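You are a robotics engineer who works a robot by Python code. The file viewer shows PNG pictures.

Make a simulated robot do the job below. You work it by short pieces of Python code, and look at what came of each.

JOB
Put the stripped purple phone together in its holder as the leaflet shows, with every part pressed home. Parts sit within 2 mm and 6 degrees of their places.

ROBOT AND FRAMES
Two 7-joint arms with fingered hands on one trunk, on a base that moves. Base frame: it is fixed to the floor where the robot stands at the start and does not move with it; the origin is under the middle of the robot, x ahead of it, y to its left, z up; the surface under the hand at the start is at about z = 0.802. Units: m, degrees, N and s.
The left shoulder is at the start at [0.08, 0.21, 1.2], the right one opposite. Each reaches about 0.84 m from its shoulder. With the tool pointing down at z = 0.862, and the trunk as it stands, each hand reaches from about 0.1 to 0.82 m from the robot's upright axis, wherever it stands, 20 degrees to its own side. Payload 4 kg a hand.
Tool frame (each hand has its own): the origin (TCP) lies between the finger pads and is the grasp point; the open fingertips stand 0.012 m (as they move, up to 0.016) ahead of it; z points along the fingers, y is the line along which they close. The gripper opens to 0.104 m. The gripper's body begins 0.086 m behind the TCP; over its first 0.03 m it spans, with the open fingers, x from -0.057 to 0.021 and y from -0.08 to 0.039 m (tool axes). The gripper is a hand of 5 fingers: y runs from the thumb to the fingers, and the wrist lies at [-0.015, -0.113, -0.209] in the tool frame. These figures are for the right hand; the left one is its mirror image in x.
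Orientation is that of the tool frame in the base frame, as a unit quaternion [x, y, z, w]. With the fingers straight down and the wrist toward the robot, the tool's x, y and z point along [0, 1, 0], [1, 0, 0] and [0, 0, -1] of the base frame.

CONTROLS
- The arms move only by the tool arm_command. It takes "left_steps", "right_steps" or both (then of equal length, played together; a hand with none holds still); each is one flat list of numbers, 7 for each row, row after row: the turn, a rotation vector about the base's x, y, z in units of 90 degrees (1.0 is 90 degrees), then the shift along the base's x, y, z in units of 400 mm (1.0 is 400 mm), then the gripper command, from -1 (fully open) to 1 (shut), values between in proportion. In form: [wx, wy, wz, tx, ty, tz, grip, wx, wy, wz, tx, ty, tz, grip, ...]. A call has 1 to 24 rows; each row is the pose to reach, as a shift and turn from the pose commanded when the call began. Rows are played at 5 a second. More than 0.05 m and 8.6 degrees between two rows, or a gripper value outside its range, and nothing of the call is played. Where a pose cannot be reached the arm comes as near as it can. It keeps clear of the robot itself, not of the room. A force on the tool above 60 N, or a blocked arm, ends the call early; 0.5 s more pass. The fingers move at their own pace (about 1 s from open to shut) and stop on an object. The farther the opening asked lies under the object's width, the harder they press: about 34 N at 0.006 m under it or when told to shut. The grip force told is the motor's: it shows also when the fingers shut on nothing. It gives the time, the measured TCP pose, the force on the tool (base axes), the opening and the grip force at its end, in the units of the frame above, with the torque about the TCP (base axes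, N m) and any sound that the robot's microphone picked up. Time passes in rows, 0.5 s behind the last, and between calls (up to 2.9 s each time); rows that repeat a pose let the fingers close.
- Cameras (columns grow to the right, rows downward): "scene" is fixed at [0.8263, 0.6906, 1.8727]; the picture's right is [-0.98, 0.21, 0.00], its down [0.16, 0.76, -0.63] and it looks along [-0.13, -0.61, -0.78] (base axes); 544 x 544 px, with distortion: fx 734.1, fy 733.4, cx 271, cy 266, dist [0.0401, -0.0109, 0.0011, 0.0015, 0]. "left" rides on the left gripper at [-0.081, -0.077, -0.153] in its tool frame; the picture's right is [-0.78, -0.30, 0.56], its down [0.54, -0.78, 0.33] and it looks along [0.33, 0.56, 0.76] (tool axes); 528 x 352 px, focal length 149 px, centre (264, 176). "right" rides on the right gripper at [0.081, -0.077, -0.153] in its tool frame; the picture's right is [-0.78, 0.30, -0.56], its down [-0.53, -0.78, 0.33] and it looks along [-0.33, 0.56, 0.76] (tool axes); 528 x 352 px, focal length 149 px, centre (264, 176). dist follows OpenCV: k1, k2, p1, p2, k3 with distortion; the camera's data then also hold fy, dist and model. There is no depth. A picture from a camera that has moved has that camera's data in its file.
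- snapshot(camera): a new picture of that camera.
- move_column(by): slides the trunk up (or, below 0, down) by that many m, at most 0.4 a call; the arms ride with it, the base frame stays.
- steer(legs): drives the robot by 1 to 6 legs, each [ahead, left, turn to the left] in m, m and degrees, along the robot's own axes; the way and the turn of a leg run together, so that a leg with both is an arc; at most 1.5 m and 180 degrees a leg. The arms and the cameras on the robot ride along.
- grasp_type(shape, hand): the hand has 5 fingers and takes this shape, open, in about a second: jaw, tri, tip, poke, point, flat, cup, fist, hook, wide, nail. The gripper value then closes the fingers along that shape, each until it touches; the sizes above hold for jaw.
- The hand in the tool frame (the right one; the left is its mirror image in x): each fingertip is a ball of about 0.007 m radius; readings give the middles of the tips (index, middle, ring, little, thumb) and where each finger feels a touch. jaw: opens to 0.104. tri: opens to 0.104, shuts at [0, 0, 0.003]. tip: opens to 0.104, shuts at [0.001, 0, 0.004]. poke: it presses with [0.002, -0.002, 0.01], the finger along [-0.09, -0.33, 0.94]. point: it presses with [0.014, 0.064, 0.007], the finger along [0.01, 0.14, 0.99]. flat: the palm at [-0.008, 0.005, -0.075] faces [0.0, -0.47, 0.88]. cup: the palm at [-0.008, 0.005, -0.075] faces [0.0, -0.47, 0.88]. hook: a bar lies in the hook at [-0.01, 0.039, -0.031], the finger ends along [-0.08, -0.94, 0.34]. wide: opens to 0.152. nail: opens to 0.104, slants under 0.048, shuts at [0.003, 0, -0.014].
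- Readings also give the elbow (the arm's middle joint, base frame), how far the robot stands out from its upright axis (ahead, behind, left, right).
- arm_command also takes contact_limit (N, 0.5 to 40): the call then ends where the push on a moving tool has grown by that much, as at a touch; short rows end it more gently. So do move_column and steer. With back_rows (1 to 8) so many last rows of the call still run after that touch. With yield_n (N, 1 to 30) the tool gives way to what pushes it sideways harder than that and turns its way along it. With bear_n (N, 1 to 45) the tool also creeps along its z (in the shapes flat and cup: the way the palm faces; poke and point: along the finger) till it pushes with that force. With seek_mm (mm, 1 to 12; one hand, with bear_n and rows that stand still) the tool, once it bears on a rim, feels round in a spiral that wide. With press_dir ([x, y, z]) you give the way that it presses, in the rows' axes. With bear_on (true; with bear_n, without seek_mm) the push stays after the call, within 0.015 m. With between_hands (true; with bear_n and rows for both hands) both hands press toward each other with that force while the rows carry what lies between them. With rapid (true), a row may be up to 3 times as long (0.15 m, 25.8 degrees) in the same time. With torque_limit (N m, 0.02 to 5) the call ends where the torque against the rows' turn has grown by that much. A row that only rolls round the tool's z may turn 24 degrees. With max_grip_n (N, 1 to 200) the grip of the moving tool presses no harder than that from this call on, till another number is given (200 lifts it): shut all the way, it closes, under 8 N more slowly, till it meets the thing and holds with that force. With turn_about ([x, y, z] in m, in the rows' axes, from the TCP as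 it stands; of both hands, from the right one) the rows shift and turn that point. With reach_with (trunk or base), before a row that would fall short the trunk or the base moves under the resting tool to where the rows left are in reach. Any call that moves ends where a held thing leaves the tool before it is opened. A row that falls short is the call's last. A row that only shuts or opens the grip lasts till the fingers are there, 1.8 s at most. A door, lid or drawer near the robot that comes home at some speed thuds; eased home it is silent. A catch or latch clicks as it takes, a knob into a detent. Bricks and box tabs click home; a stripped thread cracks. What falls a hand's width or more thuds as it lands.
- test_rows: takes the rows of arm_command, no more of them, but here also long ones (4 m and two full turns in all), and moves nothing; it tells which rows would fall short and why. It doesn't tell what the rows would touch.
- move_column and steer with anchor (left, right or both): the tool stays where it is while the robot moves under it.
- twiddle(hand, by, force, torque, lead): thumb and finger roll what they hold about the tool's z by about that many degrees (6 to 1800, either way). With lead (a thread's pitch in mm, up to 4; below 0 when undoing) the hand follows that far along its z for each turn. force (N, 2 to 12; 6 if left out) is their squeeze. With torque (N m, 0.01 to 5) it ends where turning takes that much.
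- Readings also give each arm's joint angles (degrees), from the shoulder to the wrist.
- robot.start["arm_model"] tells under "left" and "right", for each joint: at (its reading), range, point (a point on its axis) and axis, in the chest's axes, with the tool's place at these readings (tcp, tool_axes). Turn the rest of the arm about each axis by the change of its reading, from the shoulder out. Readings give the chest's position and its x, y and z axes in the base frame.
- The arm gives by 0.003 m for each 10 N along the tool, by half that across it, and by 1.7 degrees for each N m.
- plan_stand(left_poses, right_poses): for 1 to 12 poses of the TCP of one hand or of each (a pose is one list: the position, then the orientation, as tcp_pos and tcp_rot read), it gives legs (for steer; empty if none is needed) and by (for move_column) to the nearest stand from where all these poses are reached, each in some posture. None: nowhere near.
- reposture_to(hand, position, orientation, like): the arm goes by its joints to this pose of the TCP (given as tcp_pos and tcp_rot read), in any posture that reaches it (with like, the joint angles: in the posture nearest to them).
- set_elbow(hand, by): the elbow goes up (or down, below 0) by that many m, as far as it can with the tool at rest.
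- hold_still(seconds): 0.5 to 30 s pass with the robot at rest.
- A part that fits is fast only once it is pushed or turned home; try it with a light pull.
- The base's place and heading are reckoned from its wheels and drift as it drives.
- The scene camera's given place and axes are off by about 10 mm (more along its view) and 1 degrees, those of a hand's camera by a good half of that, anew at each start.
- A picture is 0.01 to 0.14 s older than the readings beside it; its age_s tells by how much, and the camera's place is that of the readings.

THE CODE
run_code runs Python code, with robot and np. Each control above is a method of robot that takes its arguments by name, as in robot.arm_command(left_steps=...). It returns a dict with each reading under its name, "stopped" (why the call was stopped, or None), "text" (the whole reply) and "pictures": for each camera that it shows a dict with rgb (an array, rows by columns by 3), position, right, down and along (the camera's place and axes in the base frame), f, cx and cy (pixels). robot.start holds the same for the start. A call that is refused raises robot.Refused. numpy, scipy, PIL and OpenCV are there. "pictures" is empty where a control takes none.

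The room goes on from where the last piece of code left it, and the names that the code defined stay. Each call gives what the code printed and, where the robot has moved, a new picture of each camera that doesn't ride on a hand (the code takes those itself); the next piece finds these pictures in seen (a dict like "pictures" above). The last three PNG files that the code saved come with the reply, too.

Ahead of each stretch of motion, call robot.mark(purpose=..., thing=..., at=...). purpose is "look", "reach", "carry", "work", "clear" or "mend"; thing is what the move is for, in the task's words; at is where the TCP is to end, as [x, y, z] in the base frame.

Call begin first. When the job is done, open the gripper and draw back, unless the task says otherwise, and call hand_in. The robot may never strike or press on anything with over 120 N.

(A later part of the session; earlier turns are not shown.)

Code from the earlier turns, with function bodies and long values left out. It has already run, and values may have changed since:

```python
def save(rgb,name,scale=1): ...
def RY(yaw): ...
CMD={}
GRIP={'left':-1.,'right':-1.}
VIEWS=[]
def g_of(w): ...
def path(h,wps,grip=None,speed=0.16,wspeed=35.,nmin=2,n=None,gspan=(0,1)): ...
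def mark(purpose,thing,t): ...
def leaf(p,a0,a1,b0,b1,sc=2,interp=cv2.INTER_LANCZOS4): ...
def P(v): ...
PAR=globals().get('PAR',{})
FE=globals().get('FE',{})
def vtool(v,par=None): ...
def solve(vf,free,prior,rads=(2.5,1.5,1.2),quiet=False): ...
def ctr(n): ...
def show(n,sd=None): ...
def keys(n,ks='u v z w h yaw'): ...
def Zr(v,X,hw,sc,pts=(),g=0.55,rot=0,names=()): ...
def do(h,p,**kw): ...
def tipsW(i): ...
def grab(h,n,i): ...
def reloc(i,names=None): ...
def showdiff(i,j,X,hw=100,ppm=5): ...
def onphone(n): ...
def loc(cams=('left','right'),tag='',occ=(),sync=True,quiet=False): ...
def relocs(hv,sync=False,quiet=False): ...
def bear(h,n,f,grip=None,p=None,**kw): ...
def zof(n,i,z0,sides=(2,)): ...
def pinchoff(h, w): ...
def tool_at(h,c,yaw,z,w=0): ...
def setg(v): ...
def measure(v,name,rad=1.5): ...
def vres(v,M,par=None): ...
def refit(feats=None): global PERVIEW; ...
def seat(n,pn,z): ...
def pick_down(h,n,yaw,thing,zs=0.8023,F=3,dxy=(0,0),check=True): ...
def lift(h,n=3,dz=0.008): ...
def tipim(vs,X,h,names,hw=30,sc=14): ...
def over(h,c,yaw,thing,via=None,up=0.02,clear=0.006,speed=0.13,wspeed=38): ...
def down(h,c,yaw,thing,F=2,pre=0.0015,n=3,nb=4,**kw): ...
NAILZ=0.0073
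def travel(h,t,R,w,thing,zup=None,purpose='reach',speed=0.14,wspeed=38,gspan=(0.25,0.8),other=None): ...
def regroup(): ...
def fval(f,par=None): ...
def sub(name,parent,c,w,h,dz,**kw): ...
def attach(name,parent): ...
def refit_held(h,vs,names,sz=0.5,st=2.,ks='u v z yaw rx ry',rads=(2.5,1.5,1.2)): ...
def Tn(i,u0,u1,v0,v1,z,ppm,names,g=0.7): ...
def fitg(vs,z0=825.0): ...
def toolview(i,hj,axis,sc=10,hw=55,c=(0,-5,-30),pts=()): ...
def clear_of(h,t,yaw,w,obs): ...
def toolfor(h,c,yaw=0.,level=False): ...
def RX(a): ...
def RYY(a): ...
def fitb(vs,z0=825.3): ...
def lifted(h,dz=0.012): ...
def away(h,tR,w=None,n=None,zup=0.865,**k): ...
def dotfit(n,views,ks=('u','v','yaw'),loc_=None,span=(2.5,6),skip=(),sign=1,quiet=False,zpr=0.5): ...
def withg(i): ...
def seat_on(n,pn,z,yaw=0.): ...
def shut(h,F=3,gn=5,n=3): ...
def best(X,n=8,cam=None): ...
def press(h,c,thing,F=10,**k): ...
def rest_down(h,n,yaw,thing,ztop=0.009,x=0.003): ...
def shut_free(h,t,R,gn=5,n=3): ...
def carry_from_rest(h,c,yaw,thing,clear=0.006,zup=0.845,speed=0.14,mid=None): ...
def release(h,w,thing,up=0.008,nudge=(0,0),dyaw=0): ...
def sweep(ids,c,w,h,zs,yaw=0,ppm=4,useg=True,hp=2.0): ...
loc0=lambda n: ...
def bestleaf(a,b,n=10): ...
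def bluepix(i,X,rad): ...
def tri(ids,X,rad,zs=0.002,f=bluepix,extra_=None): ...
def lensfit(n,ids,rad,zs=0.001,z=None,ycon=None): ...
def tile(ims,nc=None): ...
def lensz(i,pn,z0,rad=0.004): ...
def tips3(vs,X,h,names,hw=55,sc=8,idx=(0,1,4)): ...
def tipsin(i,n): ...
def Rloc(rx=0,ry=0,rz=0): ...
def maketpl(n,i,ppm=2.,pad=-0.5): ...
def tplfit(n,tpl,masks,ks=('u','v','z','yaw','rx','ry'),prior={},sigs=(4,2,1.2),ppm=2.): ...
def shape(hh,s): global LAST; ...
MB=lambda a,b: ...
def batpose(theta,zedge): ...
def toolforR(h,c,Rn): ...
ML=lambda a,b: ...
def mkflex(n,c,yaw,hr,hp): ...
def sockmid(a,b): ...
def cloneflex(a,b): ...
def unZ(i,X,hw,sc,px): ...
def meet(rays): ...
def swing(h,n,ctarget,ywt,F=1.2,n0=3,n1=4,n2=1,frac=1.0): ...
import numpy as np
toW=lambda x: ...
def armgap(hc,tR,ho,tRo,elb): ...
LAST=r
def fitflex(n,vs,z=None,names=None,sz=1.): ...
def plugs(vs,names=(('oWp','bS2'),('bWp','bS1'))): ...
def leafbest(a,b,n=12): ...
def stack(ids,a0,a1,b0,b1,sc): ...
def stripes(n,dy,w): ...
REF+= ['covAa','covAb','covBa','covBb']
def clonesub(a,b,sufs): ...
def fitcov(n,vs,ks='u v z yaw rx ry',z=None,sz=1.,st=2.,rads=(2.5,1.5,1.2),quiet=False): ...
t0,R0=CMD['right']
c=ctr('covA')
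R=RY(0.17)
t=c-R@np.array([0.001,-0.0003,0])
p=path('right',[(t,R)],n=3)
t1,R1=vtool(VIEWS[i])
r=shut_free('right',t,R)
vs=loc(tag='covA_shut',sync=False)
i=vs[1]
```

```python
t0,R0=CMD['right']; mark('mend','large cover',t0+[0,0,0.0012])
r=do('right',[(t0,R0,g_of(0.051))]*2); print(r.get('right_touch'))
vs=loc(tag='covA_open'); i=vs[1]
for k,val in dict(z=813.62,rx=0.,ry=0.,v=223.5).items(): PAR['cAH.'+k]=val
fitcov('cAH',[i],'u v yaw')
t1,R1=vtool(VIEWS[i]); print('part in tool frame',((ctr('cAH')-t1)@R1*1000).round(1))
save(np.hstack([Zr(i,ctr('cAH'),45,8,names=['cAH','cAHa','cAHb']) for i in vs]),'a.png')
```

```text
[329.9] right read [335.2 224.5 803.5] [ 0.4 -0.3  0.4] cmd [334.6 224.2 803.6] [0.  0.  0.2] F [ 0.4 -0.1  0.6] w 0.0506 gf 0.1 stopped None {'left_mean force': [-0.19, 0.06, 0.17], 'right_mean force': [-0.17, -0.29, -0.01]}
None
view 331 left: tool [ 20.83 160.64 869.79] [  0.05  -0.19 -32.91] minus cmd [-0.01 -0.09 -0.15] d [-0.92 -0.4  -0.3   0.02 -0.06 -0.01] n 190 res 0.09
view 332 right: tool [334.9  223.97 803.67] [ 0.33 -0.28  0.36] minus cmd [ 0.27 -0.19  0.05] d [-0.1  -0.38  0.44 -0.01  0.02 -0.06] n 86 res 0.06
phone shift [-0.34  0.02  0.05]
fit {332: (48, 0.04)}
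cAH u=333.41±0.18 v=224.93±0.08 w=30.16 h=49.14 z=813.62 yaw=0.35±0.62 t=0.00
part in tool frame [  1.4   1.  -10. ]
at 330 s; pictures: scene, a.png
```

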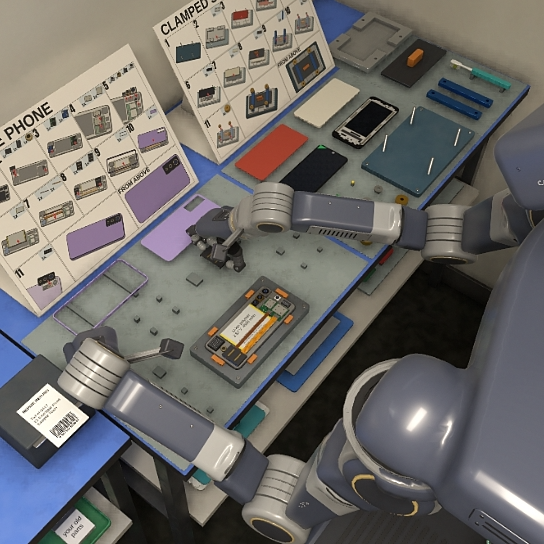

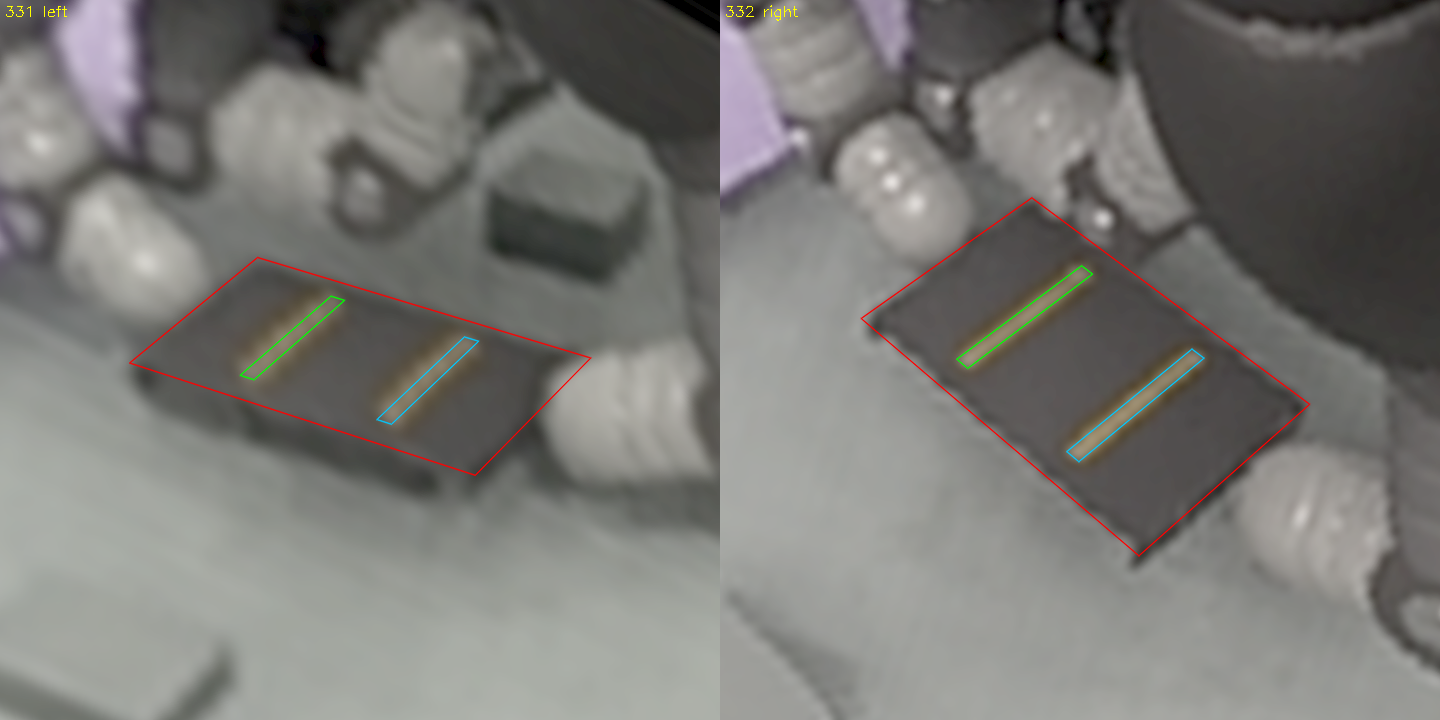

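```python
c=ctr('cAH'); R=RY(0.3); t=c-R@np.array([0.0005,-0.0002,0]); t[2]=c[2]-0.0089
r=do('right',[(t,R,GRIP['right']),(t,R,g_of(0.0475)),(t,R,g_of(0.0475)),(t,R,1.0),(t,R,1.0)],max_grip_n=5); print(r.get('right_touch'),r['right_fingertips'][0],r['right_fingertips'][4])
vs=loc(tag='covA_shut2',sync=False); i=vs[1]; print(vs)
fitcov('cAH',[i],'u v yaw rx',st=3); grab('right','cAH',i)
save(np.hstack([Zr(i,ctr('cAH'),45,8,names=['cAH','cAHa','cAHb']) for i in vs]),'a.png')
```

```text
[331.8] right read [333.6 224.3 805.9] [-0.1  0.1  0.4] cmd [333.9 225.1 804.7] [0.  0.  0.3] F [0.1 0.2 0.9] w 0.0432 gf 4.9 stopped None {'left_mean force': [0.01, 0.0, -0.23], 'right_mean force': [-0.14, 0.02, 0.36], 'right_touch': [[-0.0027, 0.0243, -0.0083], None, None, None, [-0.0004, -0.0235, -0.0066]]}
[[-0.0027, 0.0243, -0.0083], None, None, None, [-0.0004, -0.0235, -0.0066]] [0.0018, 0.0291, -0.014] [0.0006, -0.0292, -0.0152]
view 333 left: tool [ 20.87 160.63 869.73] [ 1.000e-02 -1.900e-01 -3.292e+01] minus cmd [ 0.04 -0.01 -0.07] d [-0.92 -0.32 -0.37 -0.02 -0.06 -0.02] n 198 res 0.09
view 334 right: tool [333.26 225.16 805.28] [-0.1   0.15  0.37] minus cmd [-0.64  0.03  0.56] d [ 0.43  0.06 -0.64 -0.06 -0.01 -0.09] n 91 res 0.06
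phone shift [-0.36 -0.03  0.06]
[333, 334]
fit {334: (48, 0.04)}
cAH u=333.39±0.19 v=225.20±0.08 w=30.16 h=49.14 z=813.62 yaw=1.05±0.64 t=0.00 rx=-0.28±0.81
in hand [-0.11  0.02 -8.35] yaw 0.68
at 332 s; pictures: scene, a.png
```

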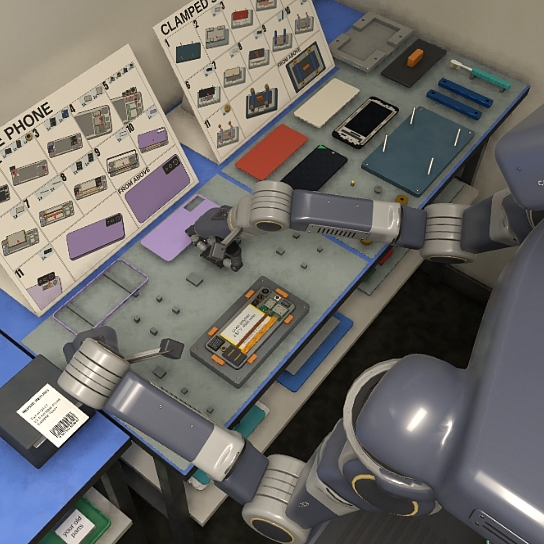

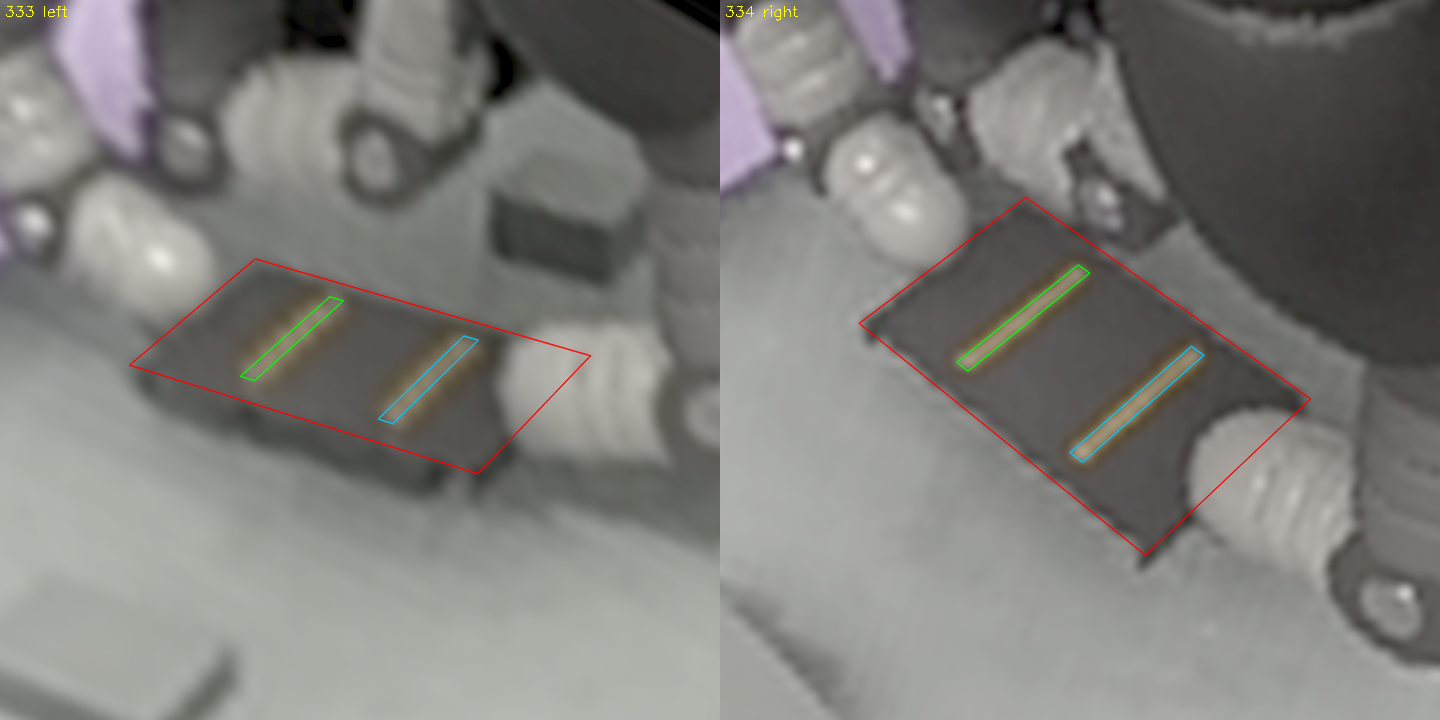

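```python
CMD['right']=vtool(VIEWS[334])
c=ctr('Pmain').copy(); c[2]=0.8298; yw=fval(FE['Pmain'])['yaw']
vs=carry_from_rest('right',c,yw,'large cover',clear=0.005,zup=0.840,speed=0.11); print(vs,LAST.get('right_touch'))
fitcov('cAH',vs); grab('right','cAH',vs[1]); show('Pmain')
save(np.hstack([Zr(i,ctr('cAH'),40,9,names=['cAH','cAHa','cAHb','Pmain']) for i in vs]),'a.png')
```

```text
[334.5] right read [300.5  61.8 825.8] [-0.2 -0.2 -0.6] cmd [301.6  62.9 826.5] [-0.   0.  -0.5] F [-0.8 -0.3 -0.4] w 0.0432 gf 4.9 stopped None {'right_touch': [[-0.0032, 0.0252, -0.0085], None, None, None, [-0.0015, -0.0238, -0.0069]]}
view 335 left: tool [ 20.87 160.82 869.82] [  0.04  -0.15 -32.91] minus cmd [0.04 0.18 0.03] d [-0.76 -0.38 -0.16  0.02 -0.03 -0.01] n 189 res 0.07
view 336 right: tool [301.19  62.46 826.21] [-0.04 -0.15 -0.55] minus cmd [-0.38 -0.4  -0.24] d [ 0.59  0.1  -0.02  0.14  0.01 -0.02] n 221 res 0.09
phone shift [ 0.06 -0.06  0.  ]
cAH u=301.28 v=62.49 w=30.16 h=49.14 z=834.56 yaw=0.13 t=0.00 rx=-0.22 ry=-0.30
[335, 336] [[-0.0032, 0.0252, -0.0085], None, None, None, [-0.0015, -0.0238, -0.0069]]
fit {335: (48, 0.08), 336: (48, 0.06)}
cAH u=301.08±0.20 v=62.62±0.04 w=30.16 h=49.14 z=834.00±0.15 yaw=0.22±0.33 t=0.00 rx=-0.59±0.53 ry=-3.51±0.59
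in hand [ 0.09  0.15 -7.79] yaw 0.77
Pmain u=302.10 v=62.80 w=30.55 h=44.63 z=824.10 yaw=0.17 t=0.00
at 335 s; pictures: scene, a.png
```

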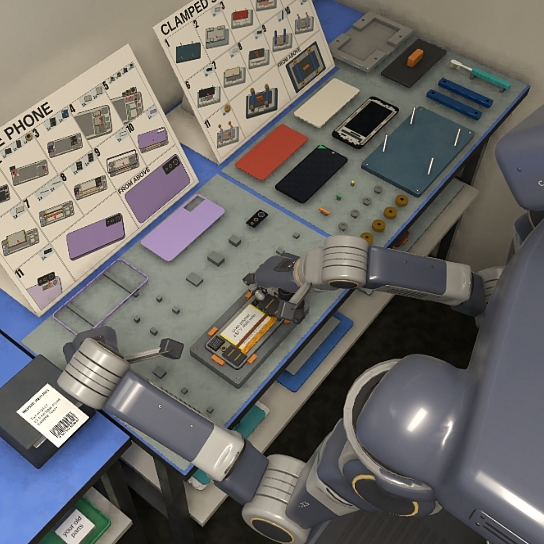

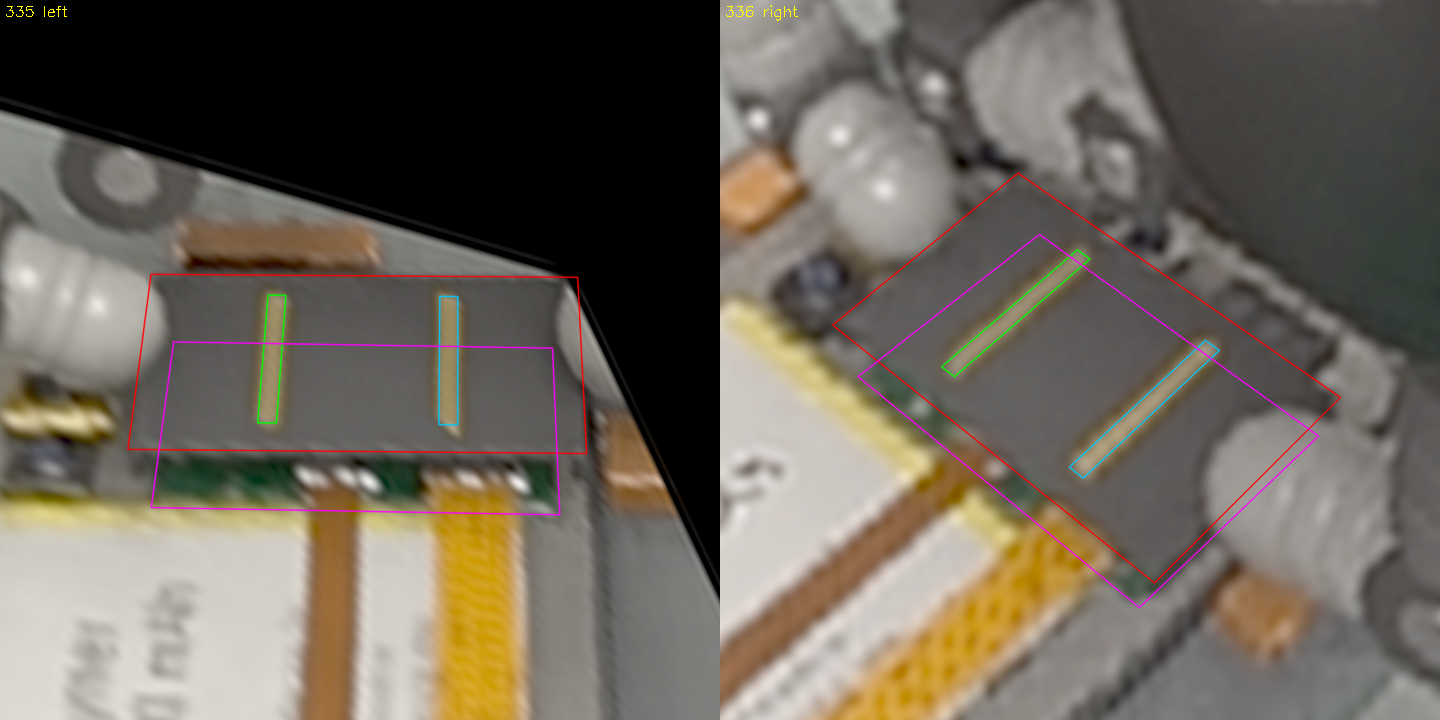

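```python
c=ctr('Pmain').copy(); c[2]=0.8296; yw=fval(FE['Pmain'])['yaw']
vs=down('right',c,yw,'large cover',F=1.5,pre=0.001,n=2,nb=4); print(vs,LAST.get('heard'))
fitcov('cAH',vs); grab('right','cAH',vs[1]); show('Pmain')
save(np.hstack([Zr(i,ctr('cAH'),40,9,names=['cAH','cAHa','cAHb','Pmain']) for i in vs]),'a.png')
```

```text
[335.9] right read [300.5  61.7 820.9] [-0.  -0.1 -0.6] cmd [302.2  62.7 822.8] [ 0.  -0.  -0.6] F [ 0.6 -0.1  2.4] w 0.0432 gf 5.3 stopped None {'left_mean force': [0.32, -0.03, 0.11], 'right_mean force': [-0.32, -0.31, 1.53], 'right_touch': [[-0.0018, 0.0261, -0.0078], None, None, None, [-0.0018, -0.0243, -0.0076]]}
[0.0018, 0.0291, -0.014] [0.0006, -0.0292, -0.0152]
view 337 left: tool [ 20.88 160.6  869.83] [ 3.000e-02 -1.700e-01 -3.293e+01] minus cmd [ 0.01 -0.22  0.01] d [-0.77 -0.33 -0.21 -0.   -0.03 -0.03] n 192 res 0.08
view 338 right: tool [301.87  62.58 822.  ] [-0.01 -0.11 -0.53] minus cmd [-0.32 -0.07  1.8 ] d [ 0.92  0.23  0.87  0.07 -0.02 -0.01] n 215 res 0.09
phone shift [ 0.01 -0.14 -0.03]
cAH u=301.76 v=62.73 w=30.16 h=49.14 z=829.79 yaw=0.25 t=0.00 rx=-0.56 ry=-3.48
to go [ 0.34  0.07 -0.19]
[337, 338] None
fit {337: (48, 0.08), 338: (48, 0.05)}
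cAH u=301.76±0.20 v=62.69±0.04 w=30.16 h=49.14 z=829.91±0.15 yaw=0.02±0.34 t=0.00 rx=-0.35±0.52 ry=-2.30±0.50
in hand [ 0.09  0.11 -7.91] yaw 0.55
Pmain u=302.04 v=62.70 w=30.55 h=44.63 z=824.10 yaw=0.14 t=0.00
at 336 s; pictures: scene, a.png
```

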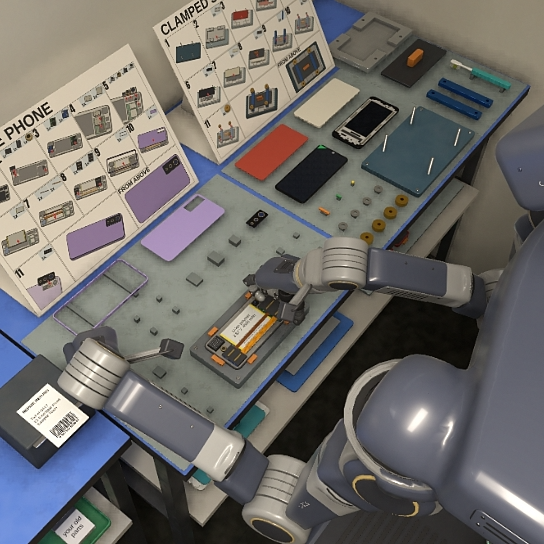

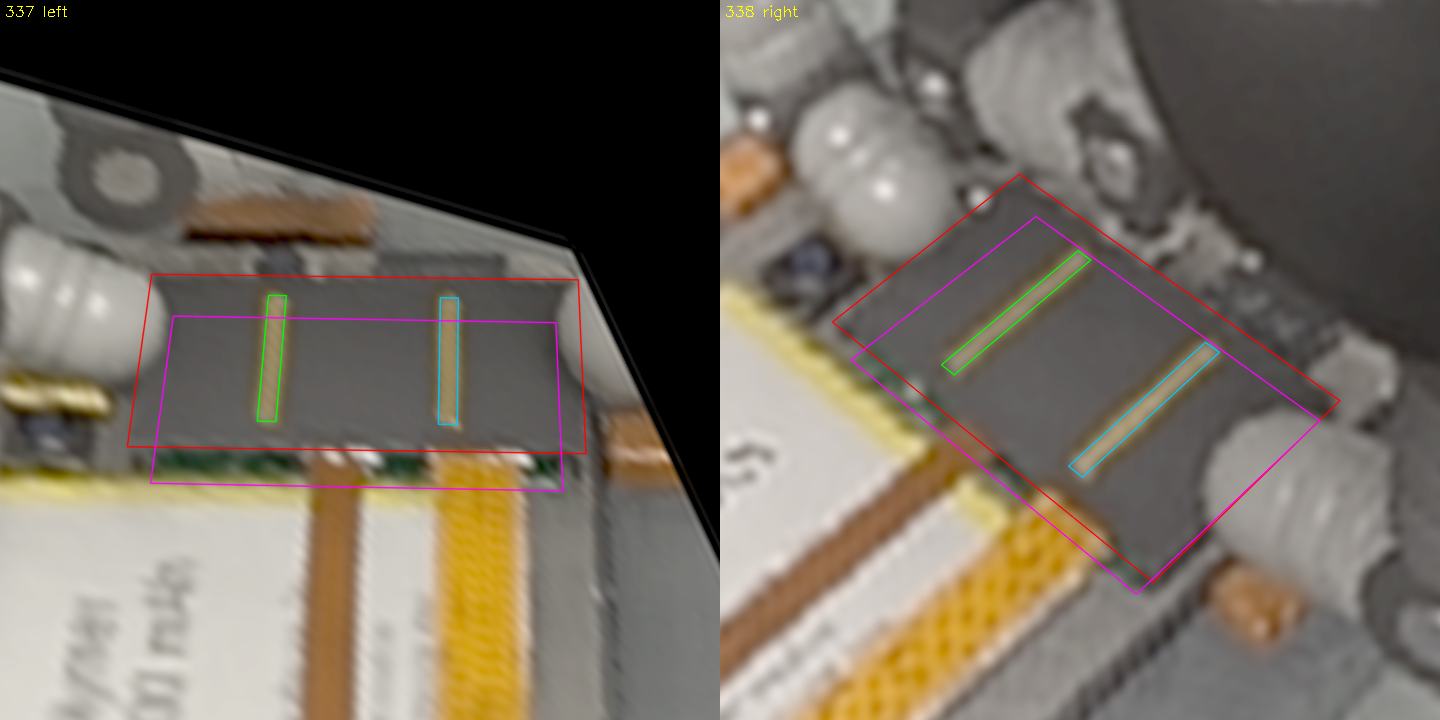

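```python
t0,R0=CMD['right']; t=np.r_[t0[0]+0.0002,t0[1],0.8221]; g=g_of(0.0495); mark('clear','large cover',t+[0,0,0.008])
r=do('right',[(t,R0,1.0),(t+[0,0,0.0006],R0,g),(t+[0,0,0.001],R0,g),(t+[0,0,0.004],R0,g),(t+[0,0,0.008],R0,g)])
vs=loc(tag='covA_released',occ=['cAH']); print(vs,r.get('heard'),r.get('right_touch'))
fitcov('cAH',vs); show('Pmain')
save(np.hstack([Zr(i,ctr('cAH')+[0,0.008,0],45,8,names=['cAH','cAHa','cAHb','Pmain']) for i in vs]),'a.png')
```

```text
[337.8] right read [302.   62.1 831. ] [-0.1 -0.1 -0.6] cmd [302.1  62.6 830.1] [-0.  -0.1 -0.5] F [ 0.1  0.2 -0.4] w 0.0494 gf 0.0 stopped None {}
view 339 left: tool [ 20.88 160.7  869.81] [ 3.000e-02 -1.800e-01 -3.292e+01] minus cmd [ 0.   -0.13 -0.01] d [-0.81 -0.34 -0.23 -0.01 -0.05 -0.02] n 198 res 0.08
view 340 right: tool [301.79  62.24 830.81] [-0.11 -0.08 -0.54] minus cmd [-0.28 -0.34  0.71] d [ 0.27 -0.45  0.11  0.04 -0.04 -0.01] n 234 res 0.08
phone shift [ 0.06 -0.14 -0.01]
[339, 340] None None
fit {339: (47, 0.07), 340: (48, 0.04)}
cAH u=302.05±0.21 v=63.00±0.04 w=30.16 h=49.14 z=829.82±0.17 yaw=-1.75±0.35 t=0.00 rx=0.11±0.54 ry=0.10±0.50
Pmain u=302.09 v=62.71 w=30.55 h=44.63 z=824.10 yaw=0.15 t=0.00
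at 338 s; pictures: scene, a.png
```

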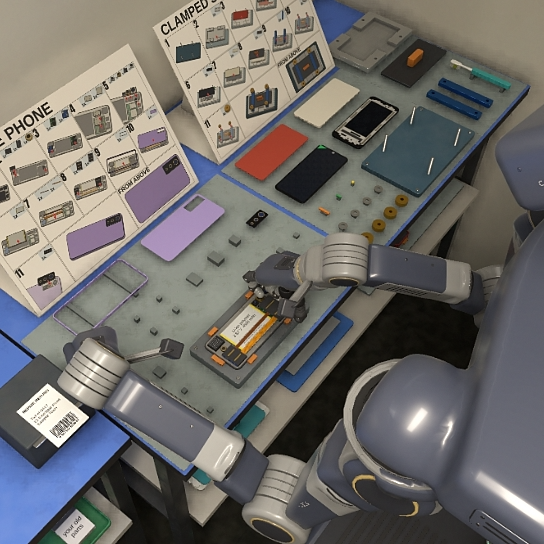

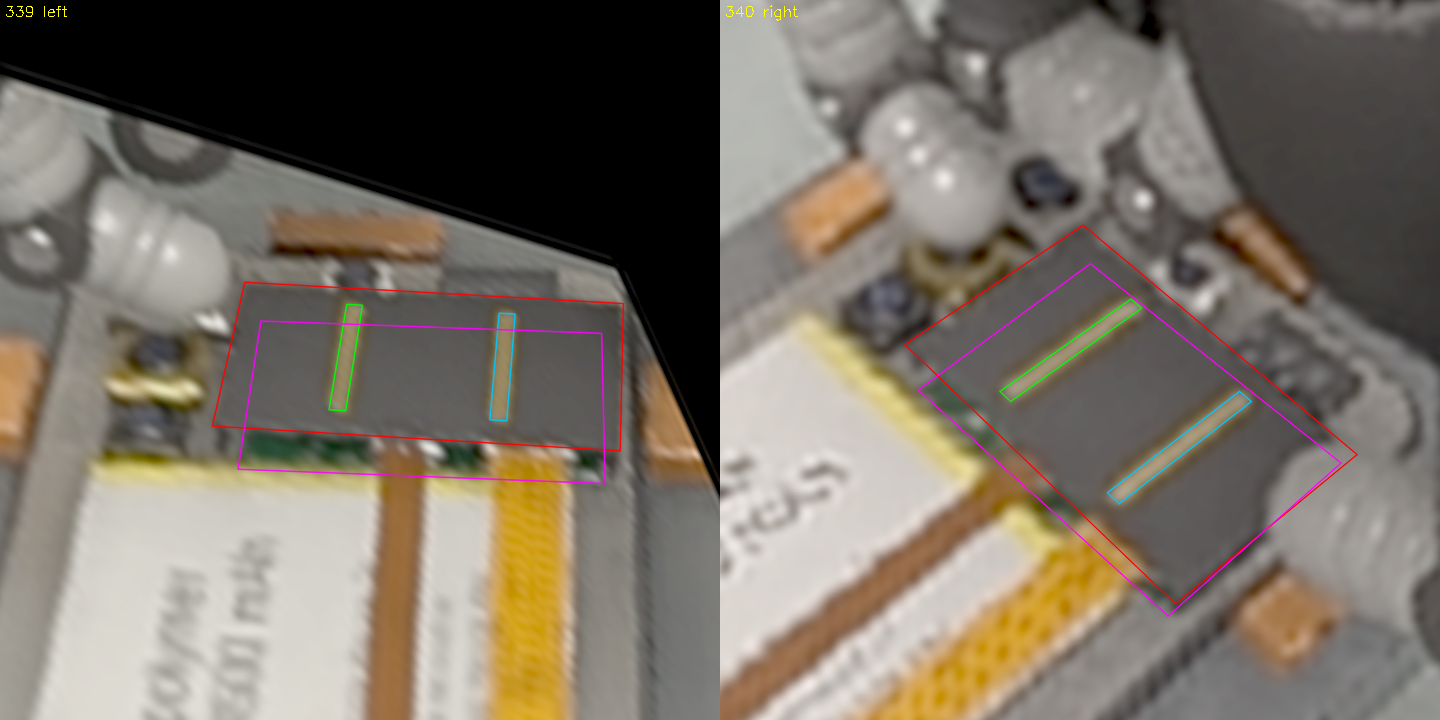

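```python
c=ctr('cAH').copy(); R=RY(-1.5); t=c-R@np.array([0.0045,0.002,0])-[0,0,NAILZ-0.0015]
mark('work','large cover',t-[0,0,0.0025]); t0,R0=CMD['right']
p=path('right',[(t+[0,0,0.004],R),(t,R)],1.0,n=5,gspan=(0,0.6)); do('right',p+[p[-1]])
r=bear('right',4,1.3); 
vs=loc(tag='covA_touch',sync=False); CMD['right']=(np.r_[vtool(VIEWS[vs[1]])[0][:2],CMD['right'][0][2]],vtool(VIEWS[vs[1]])[1])
r=swing('right','cAH',ctr('Pmain'),fval(FE['Pmain'])['yaw']+0.3,F=1.3,n0=2,n1=3,n2=1); print(r.get('heard'),r.get('right_touch'))
vs=loc(tag='covA_turned',sync=False); print(vs); CMD['right']=(np.r_[vtool(VIEWS[vs[1]])[0][:2],CMD['right'][0][2]],vtool(VIEWS[vs[1]])[1])
PAR['cAH.yaw']=-0.5; PAR['cAH.v']=62.7
g=fval(FE['cAH']); sd=solve({i:['cAH','cAHa','cAHb'] for i in vs},keys('cAH','u v z yaw'),{'cAH.z':(829.7,0.5)},(2.,1.5,1.2)); show('cAH',sd); show('Pmain')
save(np.hstack([Zr(i,ctr('cAH')+[0,0.0,0],40,9,names=['cAH','cAHa','cAHb','Pmain']) for i in vs]),'a.png')
```

```text
[339.5] right read [306.3  60.7 824.1] [ 0.1  0.1 -1.6] cmd [306.5  60.9 824. ] [-0.  -0.  -1.5] F [ 0.1 -0.3  0.3] w 0.0044 gf 0.1 stopped None {'right_touch': [[0.0075, 0.0098, -0.0058], None, None, None, None]}
[340.8] right read [308.5  61.  823.7] [ 0.1  0.1 -1.6] cmd [306.5  60.9 824. ] [-0.  -0.  -1.5] F [ 0.2  0.5 -0.3] w 0.0 gf 5.0 stopped None {'left_mean force': [0.19, 0.14, 0.14], 'right_mean force': [-0.01, 0.13, 0.64]}
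view 341 left: tool [ 20.89 160.62 869.85] [ 3.000e-02 -1.500e-01 -3.292e+01] minus cmd [ 0.01 -0.07  0.04] d [-0.77 -0.31 -0.25  0.01 -0.02 -0.02] n 202 res 0.08
view 342 right: tool [307.71  61.3  823.79] [ 0.18  0.15 -1.54] minus cmd [ 1.21  0.42 -0.41] d [-0.15  0.23  0.6   0.09  0.05 -0.03] n 227 res 0.08
phone shift [-0.13 -0.18 -0.07]
swing 2.148855216273901 [-0.09966376 -0.15679391  0.        ]
[342.1] right read [307.1  60.7 822.7] [0.  0.1 0.9] cmd [307.6  61.1 824.2] [0.2 0.2 0.6] F [-1.1  1.5  1.3] w 0.0 gf 5.2 stopped None {'heard': 'snap'}
snap None
view 343 left: tool [ 20.75 160.57 869.86] [  0.05  -0.15 -32.91] minus cmd [-0.13 -0.13  0.05] d [-0.77 -0.36 -0.23  0.02 -0.02 -0.02] n 200 res 0.09
view 344 right: tool [307.61  61.41 822.57] [0.08 0.14 0.78] minus cmd [0.   0.26 0.02] d [ 0.27  0.33 -0.19  0.03  0.03 -0.09] n 223 res 0.06
phone shift [-0.15 -0.19 -0.08]
[343, 344]
fit {343: (17, 0.49), 344: (22, 0.13)}
cAH u=302.47±0.25 v=63.12±0.10 w=30.16 h=49.14 z=828.97±0.24 yaw=1.15±0.67 t=0.00 rx=0.11 ry=0.10
Pmain u=301.87 v=62.60 w=30.55 h=44.63 z=824.10 yaw=0.09 t=0.00
at 342 s; pictures: scene, a.png
```

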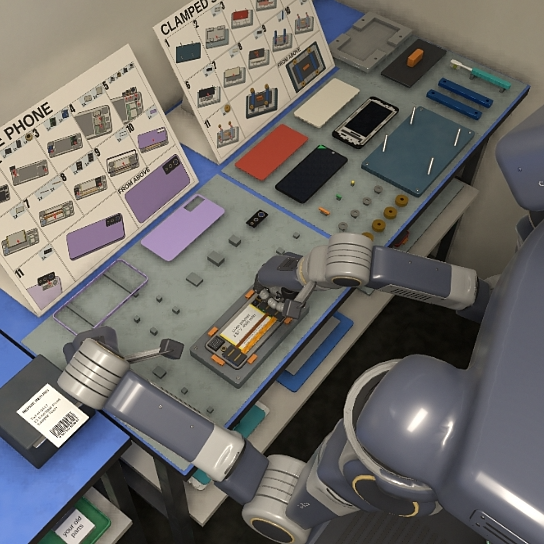

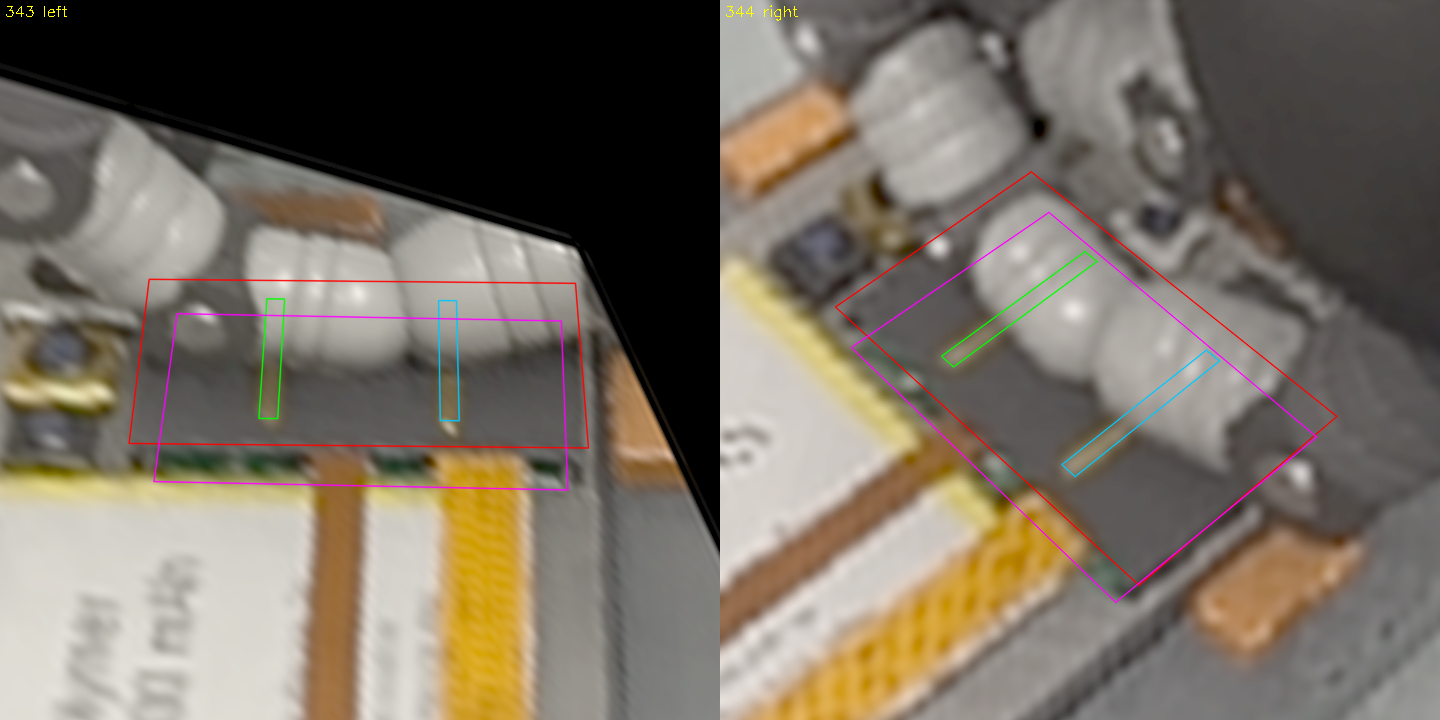

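```python
r=bear('right',4,9); print(r.get('heard'),r.get('right_touch'))
vs=loc(tag='covA_pressed',sync=False); print(vs); CMD['right']=(np.r_[vtool(VIEWS[vs[1]])[0][:2],CMD['right'][0][2]],vtool(VIEWS[vs[1]])[1])
print([n for n in FE if 'rim' in n.lower() or 'fr' in n.lower()])
for X in ([0.06,0.285,0.812],[0.142,0.285,0.812],[0.224,0.285,0.812],[0.06,0.36,0.812],[0.142,0.36,0.812],[0.224,0.36,0.812]): print(X,best(np.array(X),8))
```

```text
[343.1] right read [307.1  61.4 820.2] [0.4 0.3 0.6] cmd [307.6  61.4 822.5] [0.1 0.1 0.8] F [ 0.9 -0.3  9. ] w 0.0 gf 5.4 stopped None {'left_mean force': [-0.2, 0.14, -0.06], 'right_mean force': [-0.45, -0.86, 6.03], 'right_touch': [[0.006, 0.002, -0.0101], None, None, None, None]}
None [[0.006, 0.002, -0.0101], None, None, None, None]
view 345 left: tool [ 21.   160.19 870.02] [  0.07  -0.14 -32.92] minus cmd [ 0.12 -0.5   0.21] d [-0.82 -0.36 -0.2   0.03 -0.02 -0.02] n 193 res 0.07
view 346 right: tool [307.52  61.97 821.54] [0.52 0.38 0.7 ] minus cmd [-0.08  0.57  5.34] d [ 0.64 -0.06  1.24  0.11 -0.04  0.05] n 221 res 0.06
phone shift [-0.13 -0.24 -0.09]
[345, 346]
['Pfront']
[0.06, 0.285, 0.812] [(1.17, 325), (1.15, 326), (0.88, 86), (0.88, 84), (0.83, 82), (0.79, 88), (0.76, 251), (0.76, 249)]
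[0.142, 0.285, 0.812] [(1.14, 309), (1.1, 311), (1.08, 306), (1.07, 307), (1.03, 6), (0.93, 328), (0.92, 334), (0.92, 332)]
[0.224, 0.285, 0.812] [(1.84, 6), (0.99, 173), (0.98, 171), (0.91, 175), (0.91, 169), (0.87, 309), (0.85, 311), (0.83, 307)]
[0.06, 0.36, 0.812] [(0.7, 86), (0.7, 84), (0.67, 82), (0.65, 88), (0.56, 251), (0.56, 249), (0.56, 247), (0.55, 58)]
[0.142, 0.36, 0.812] [(0.79, 6), (0.76, 309), (0.74, 311), (0.74, 307), (0.74, 306), (0.65, 330), (0.65, 328), (0.64, 334)]
[0.224, 0.36, 0.812] [(1.27, 6), (1.25, 112), (1.24, 110), (1.12, 114), (1.1, 107), (0.71, 175), (0.71, 169), (0.62, 309)]
at 343 s; pictures: scene
```

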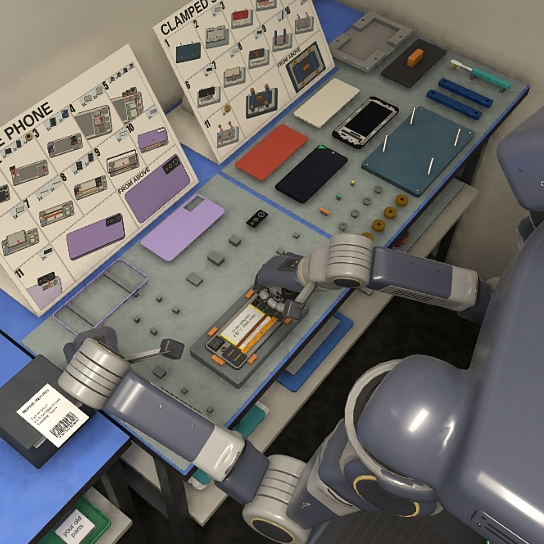

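```python
seat_on('cAH','Pmain',828.7)
X=np.array([0.142,0.323,0.812])
save(np.vstack([np.hstack([Zr(6,X+[0.04,0,0],70,5),Zr(309,X,87.5,4)]),np.hstack([Zr(86,X,87.5,4),Zr(325,X-[0.03,0.02,0],70,5)])]),'a.png')
save(np.hstack([Zr(6,np.array([0.215,0.29,0.812]),25,14),Zr(112,np.array([0.22,0.355,0.812]),25,14)]),'b.png')
save(np.vstack([leaf(P(VIEWS[86]),340,980,800,1150,2),leaf(P(VIEWS[6]),340,980,800,1150,2)]),'c.png')
```

```text
at 343 s; pictures: a.png, b.png, c.png
```

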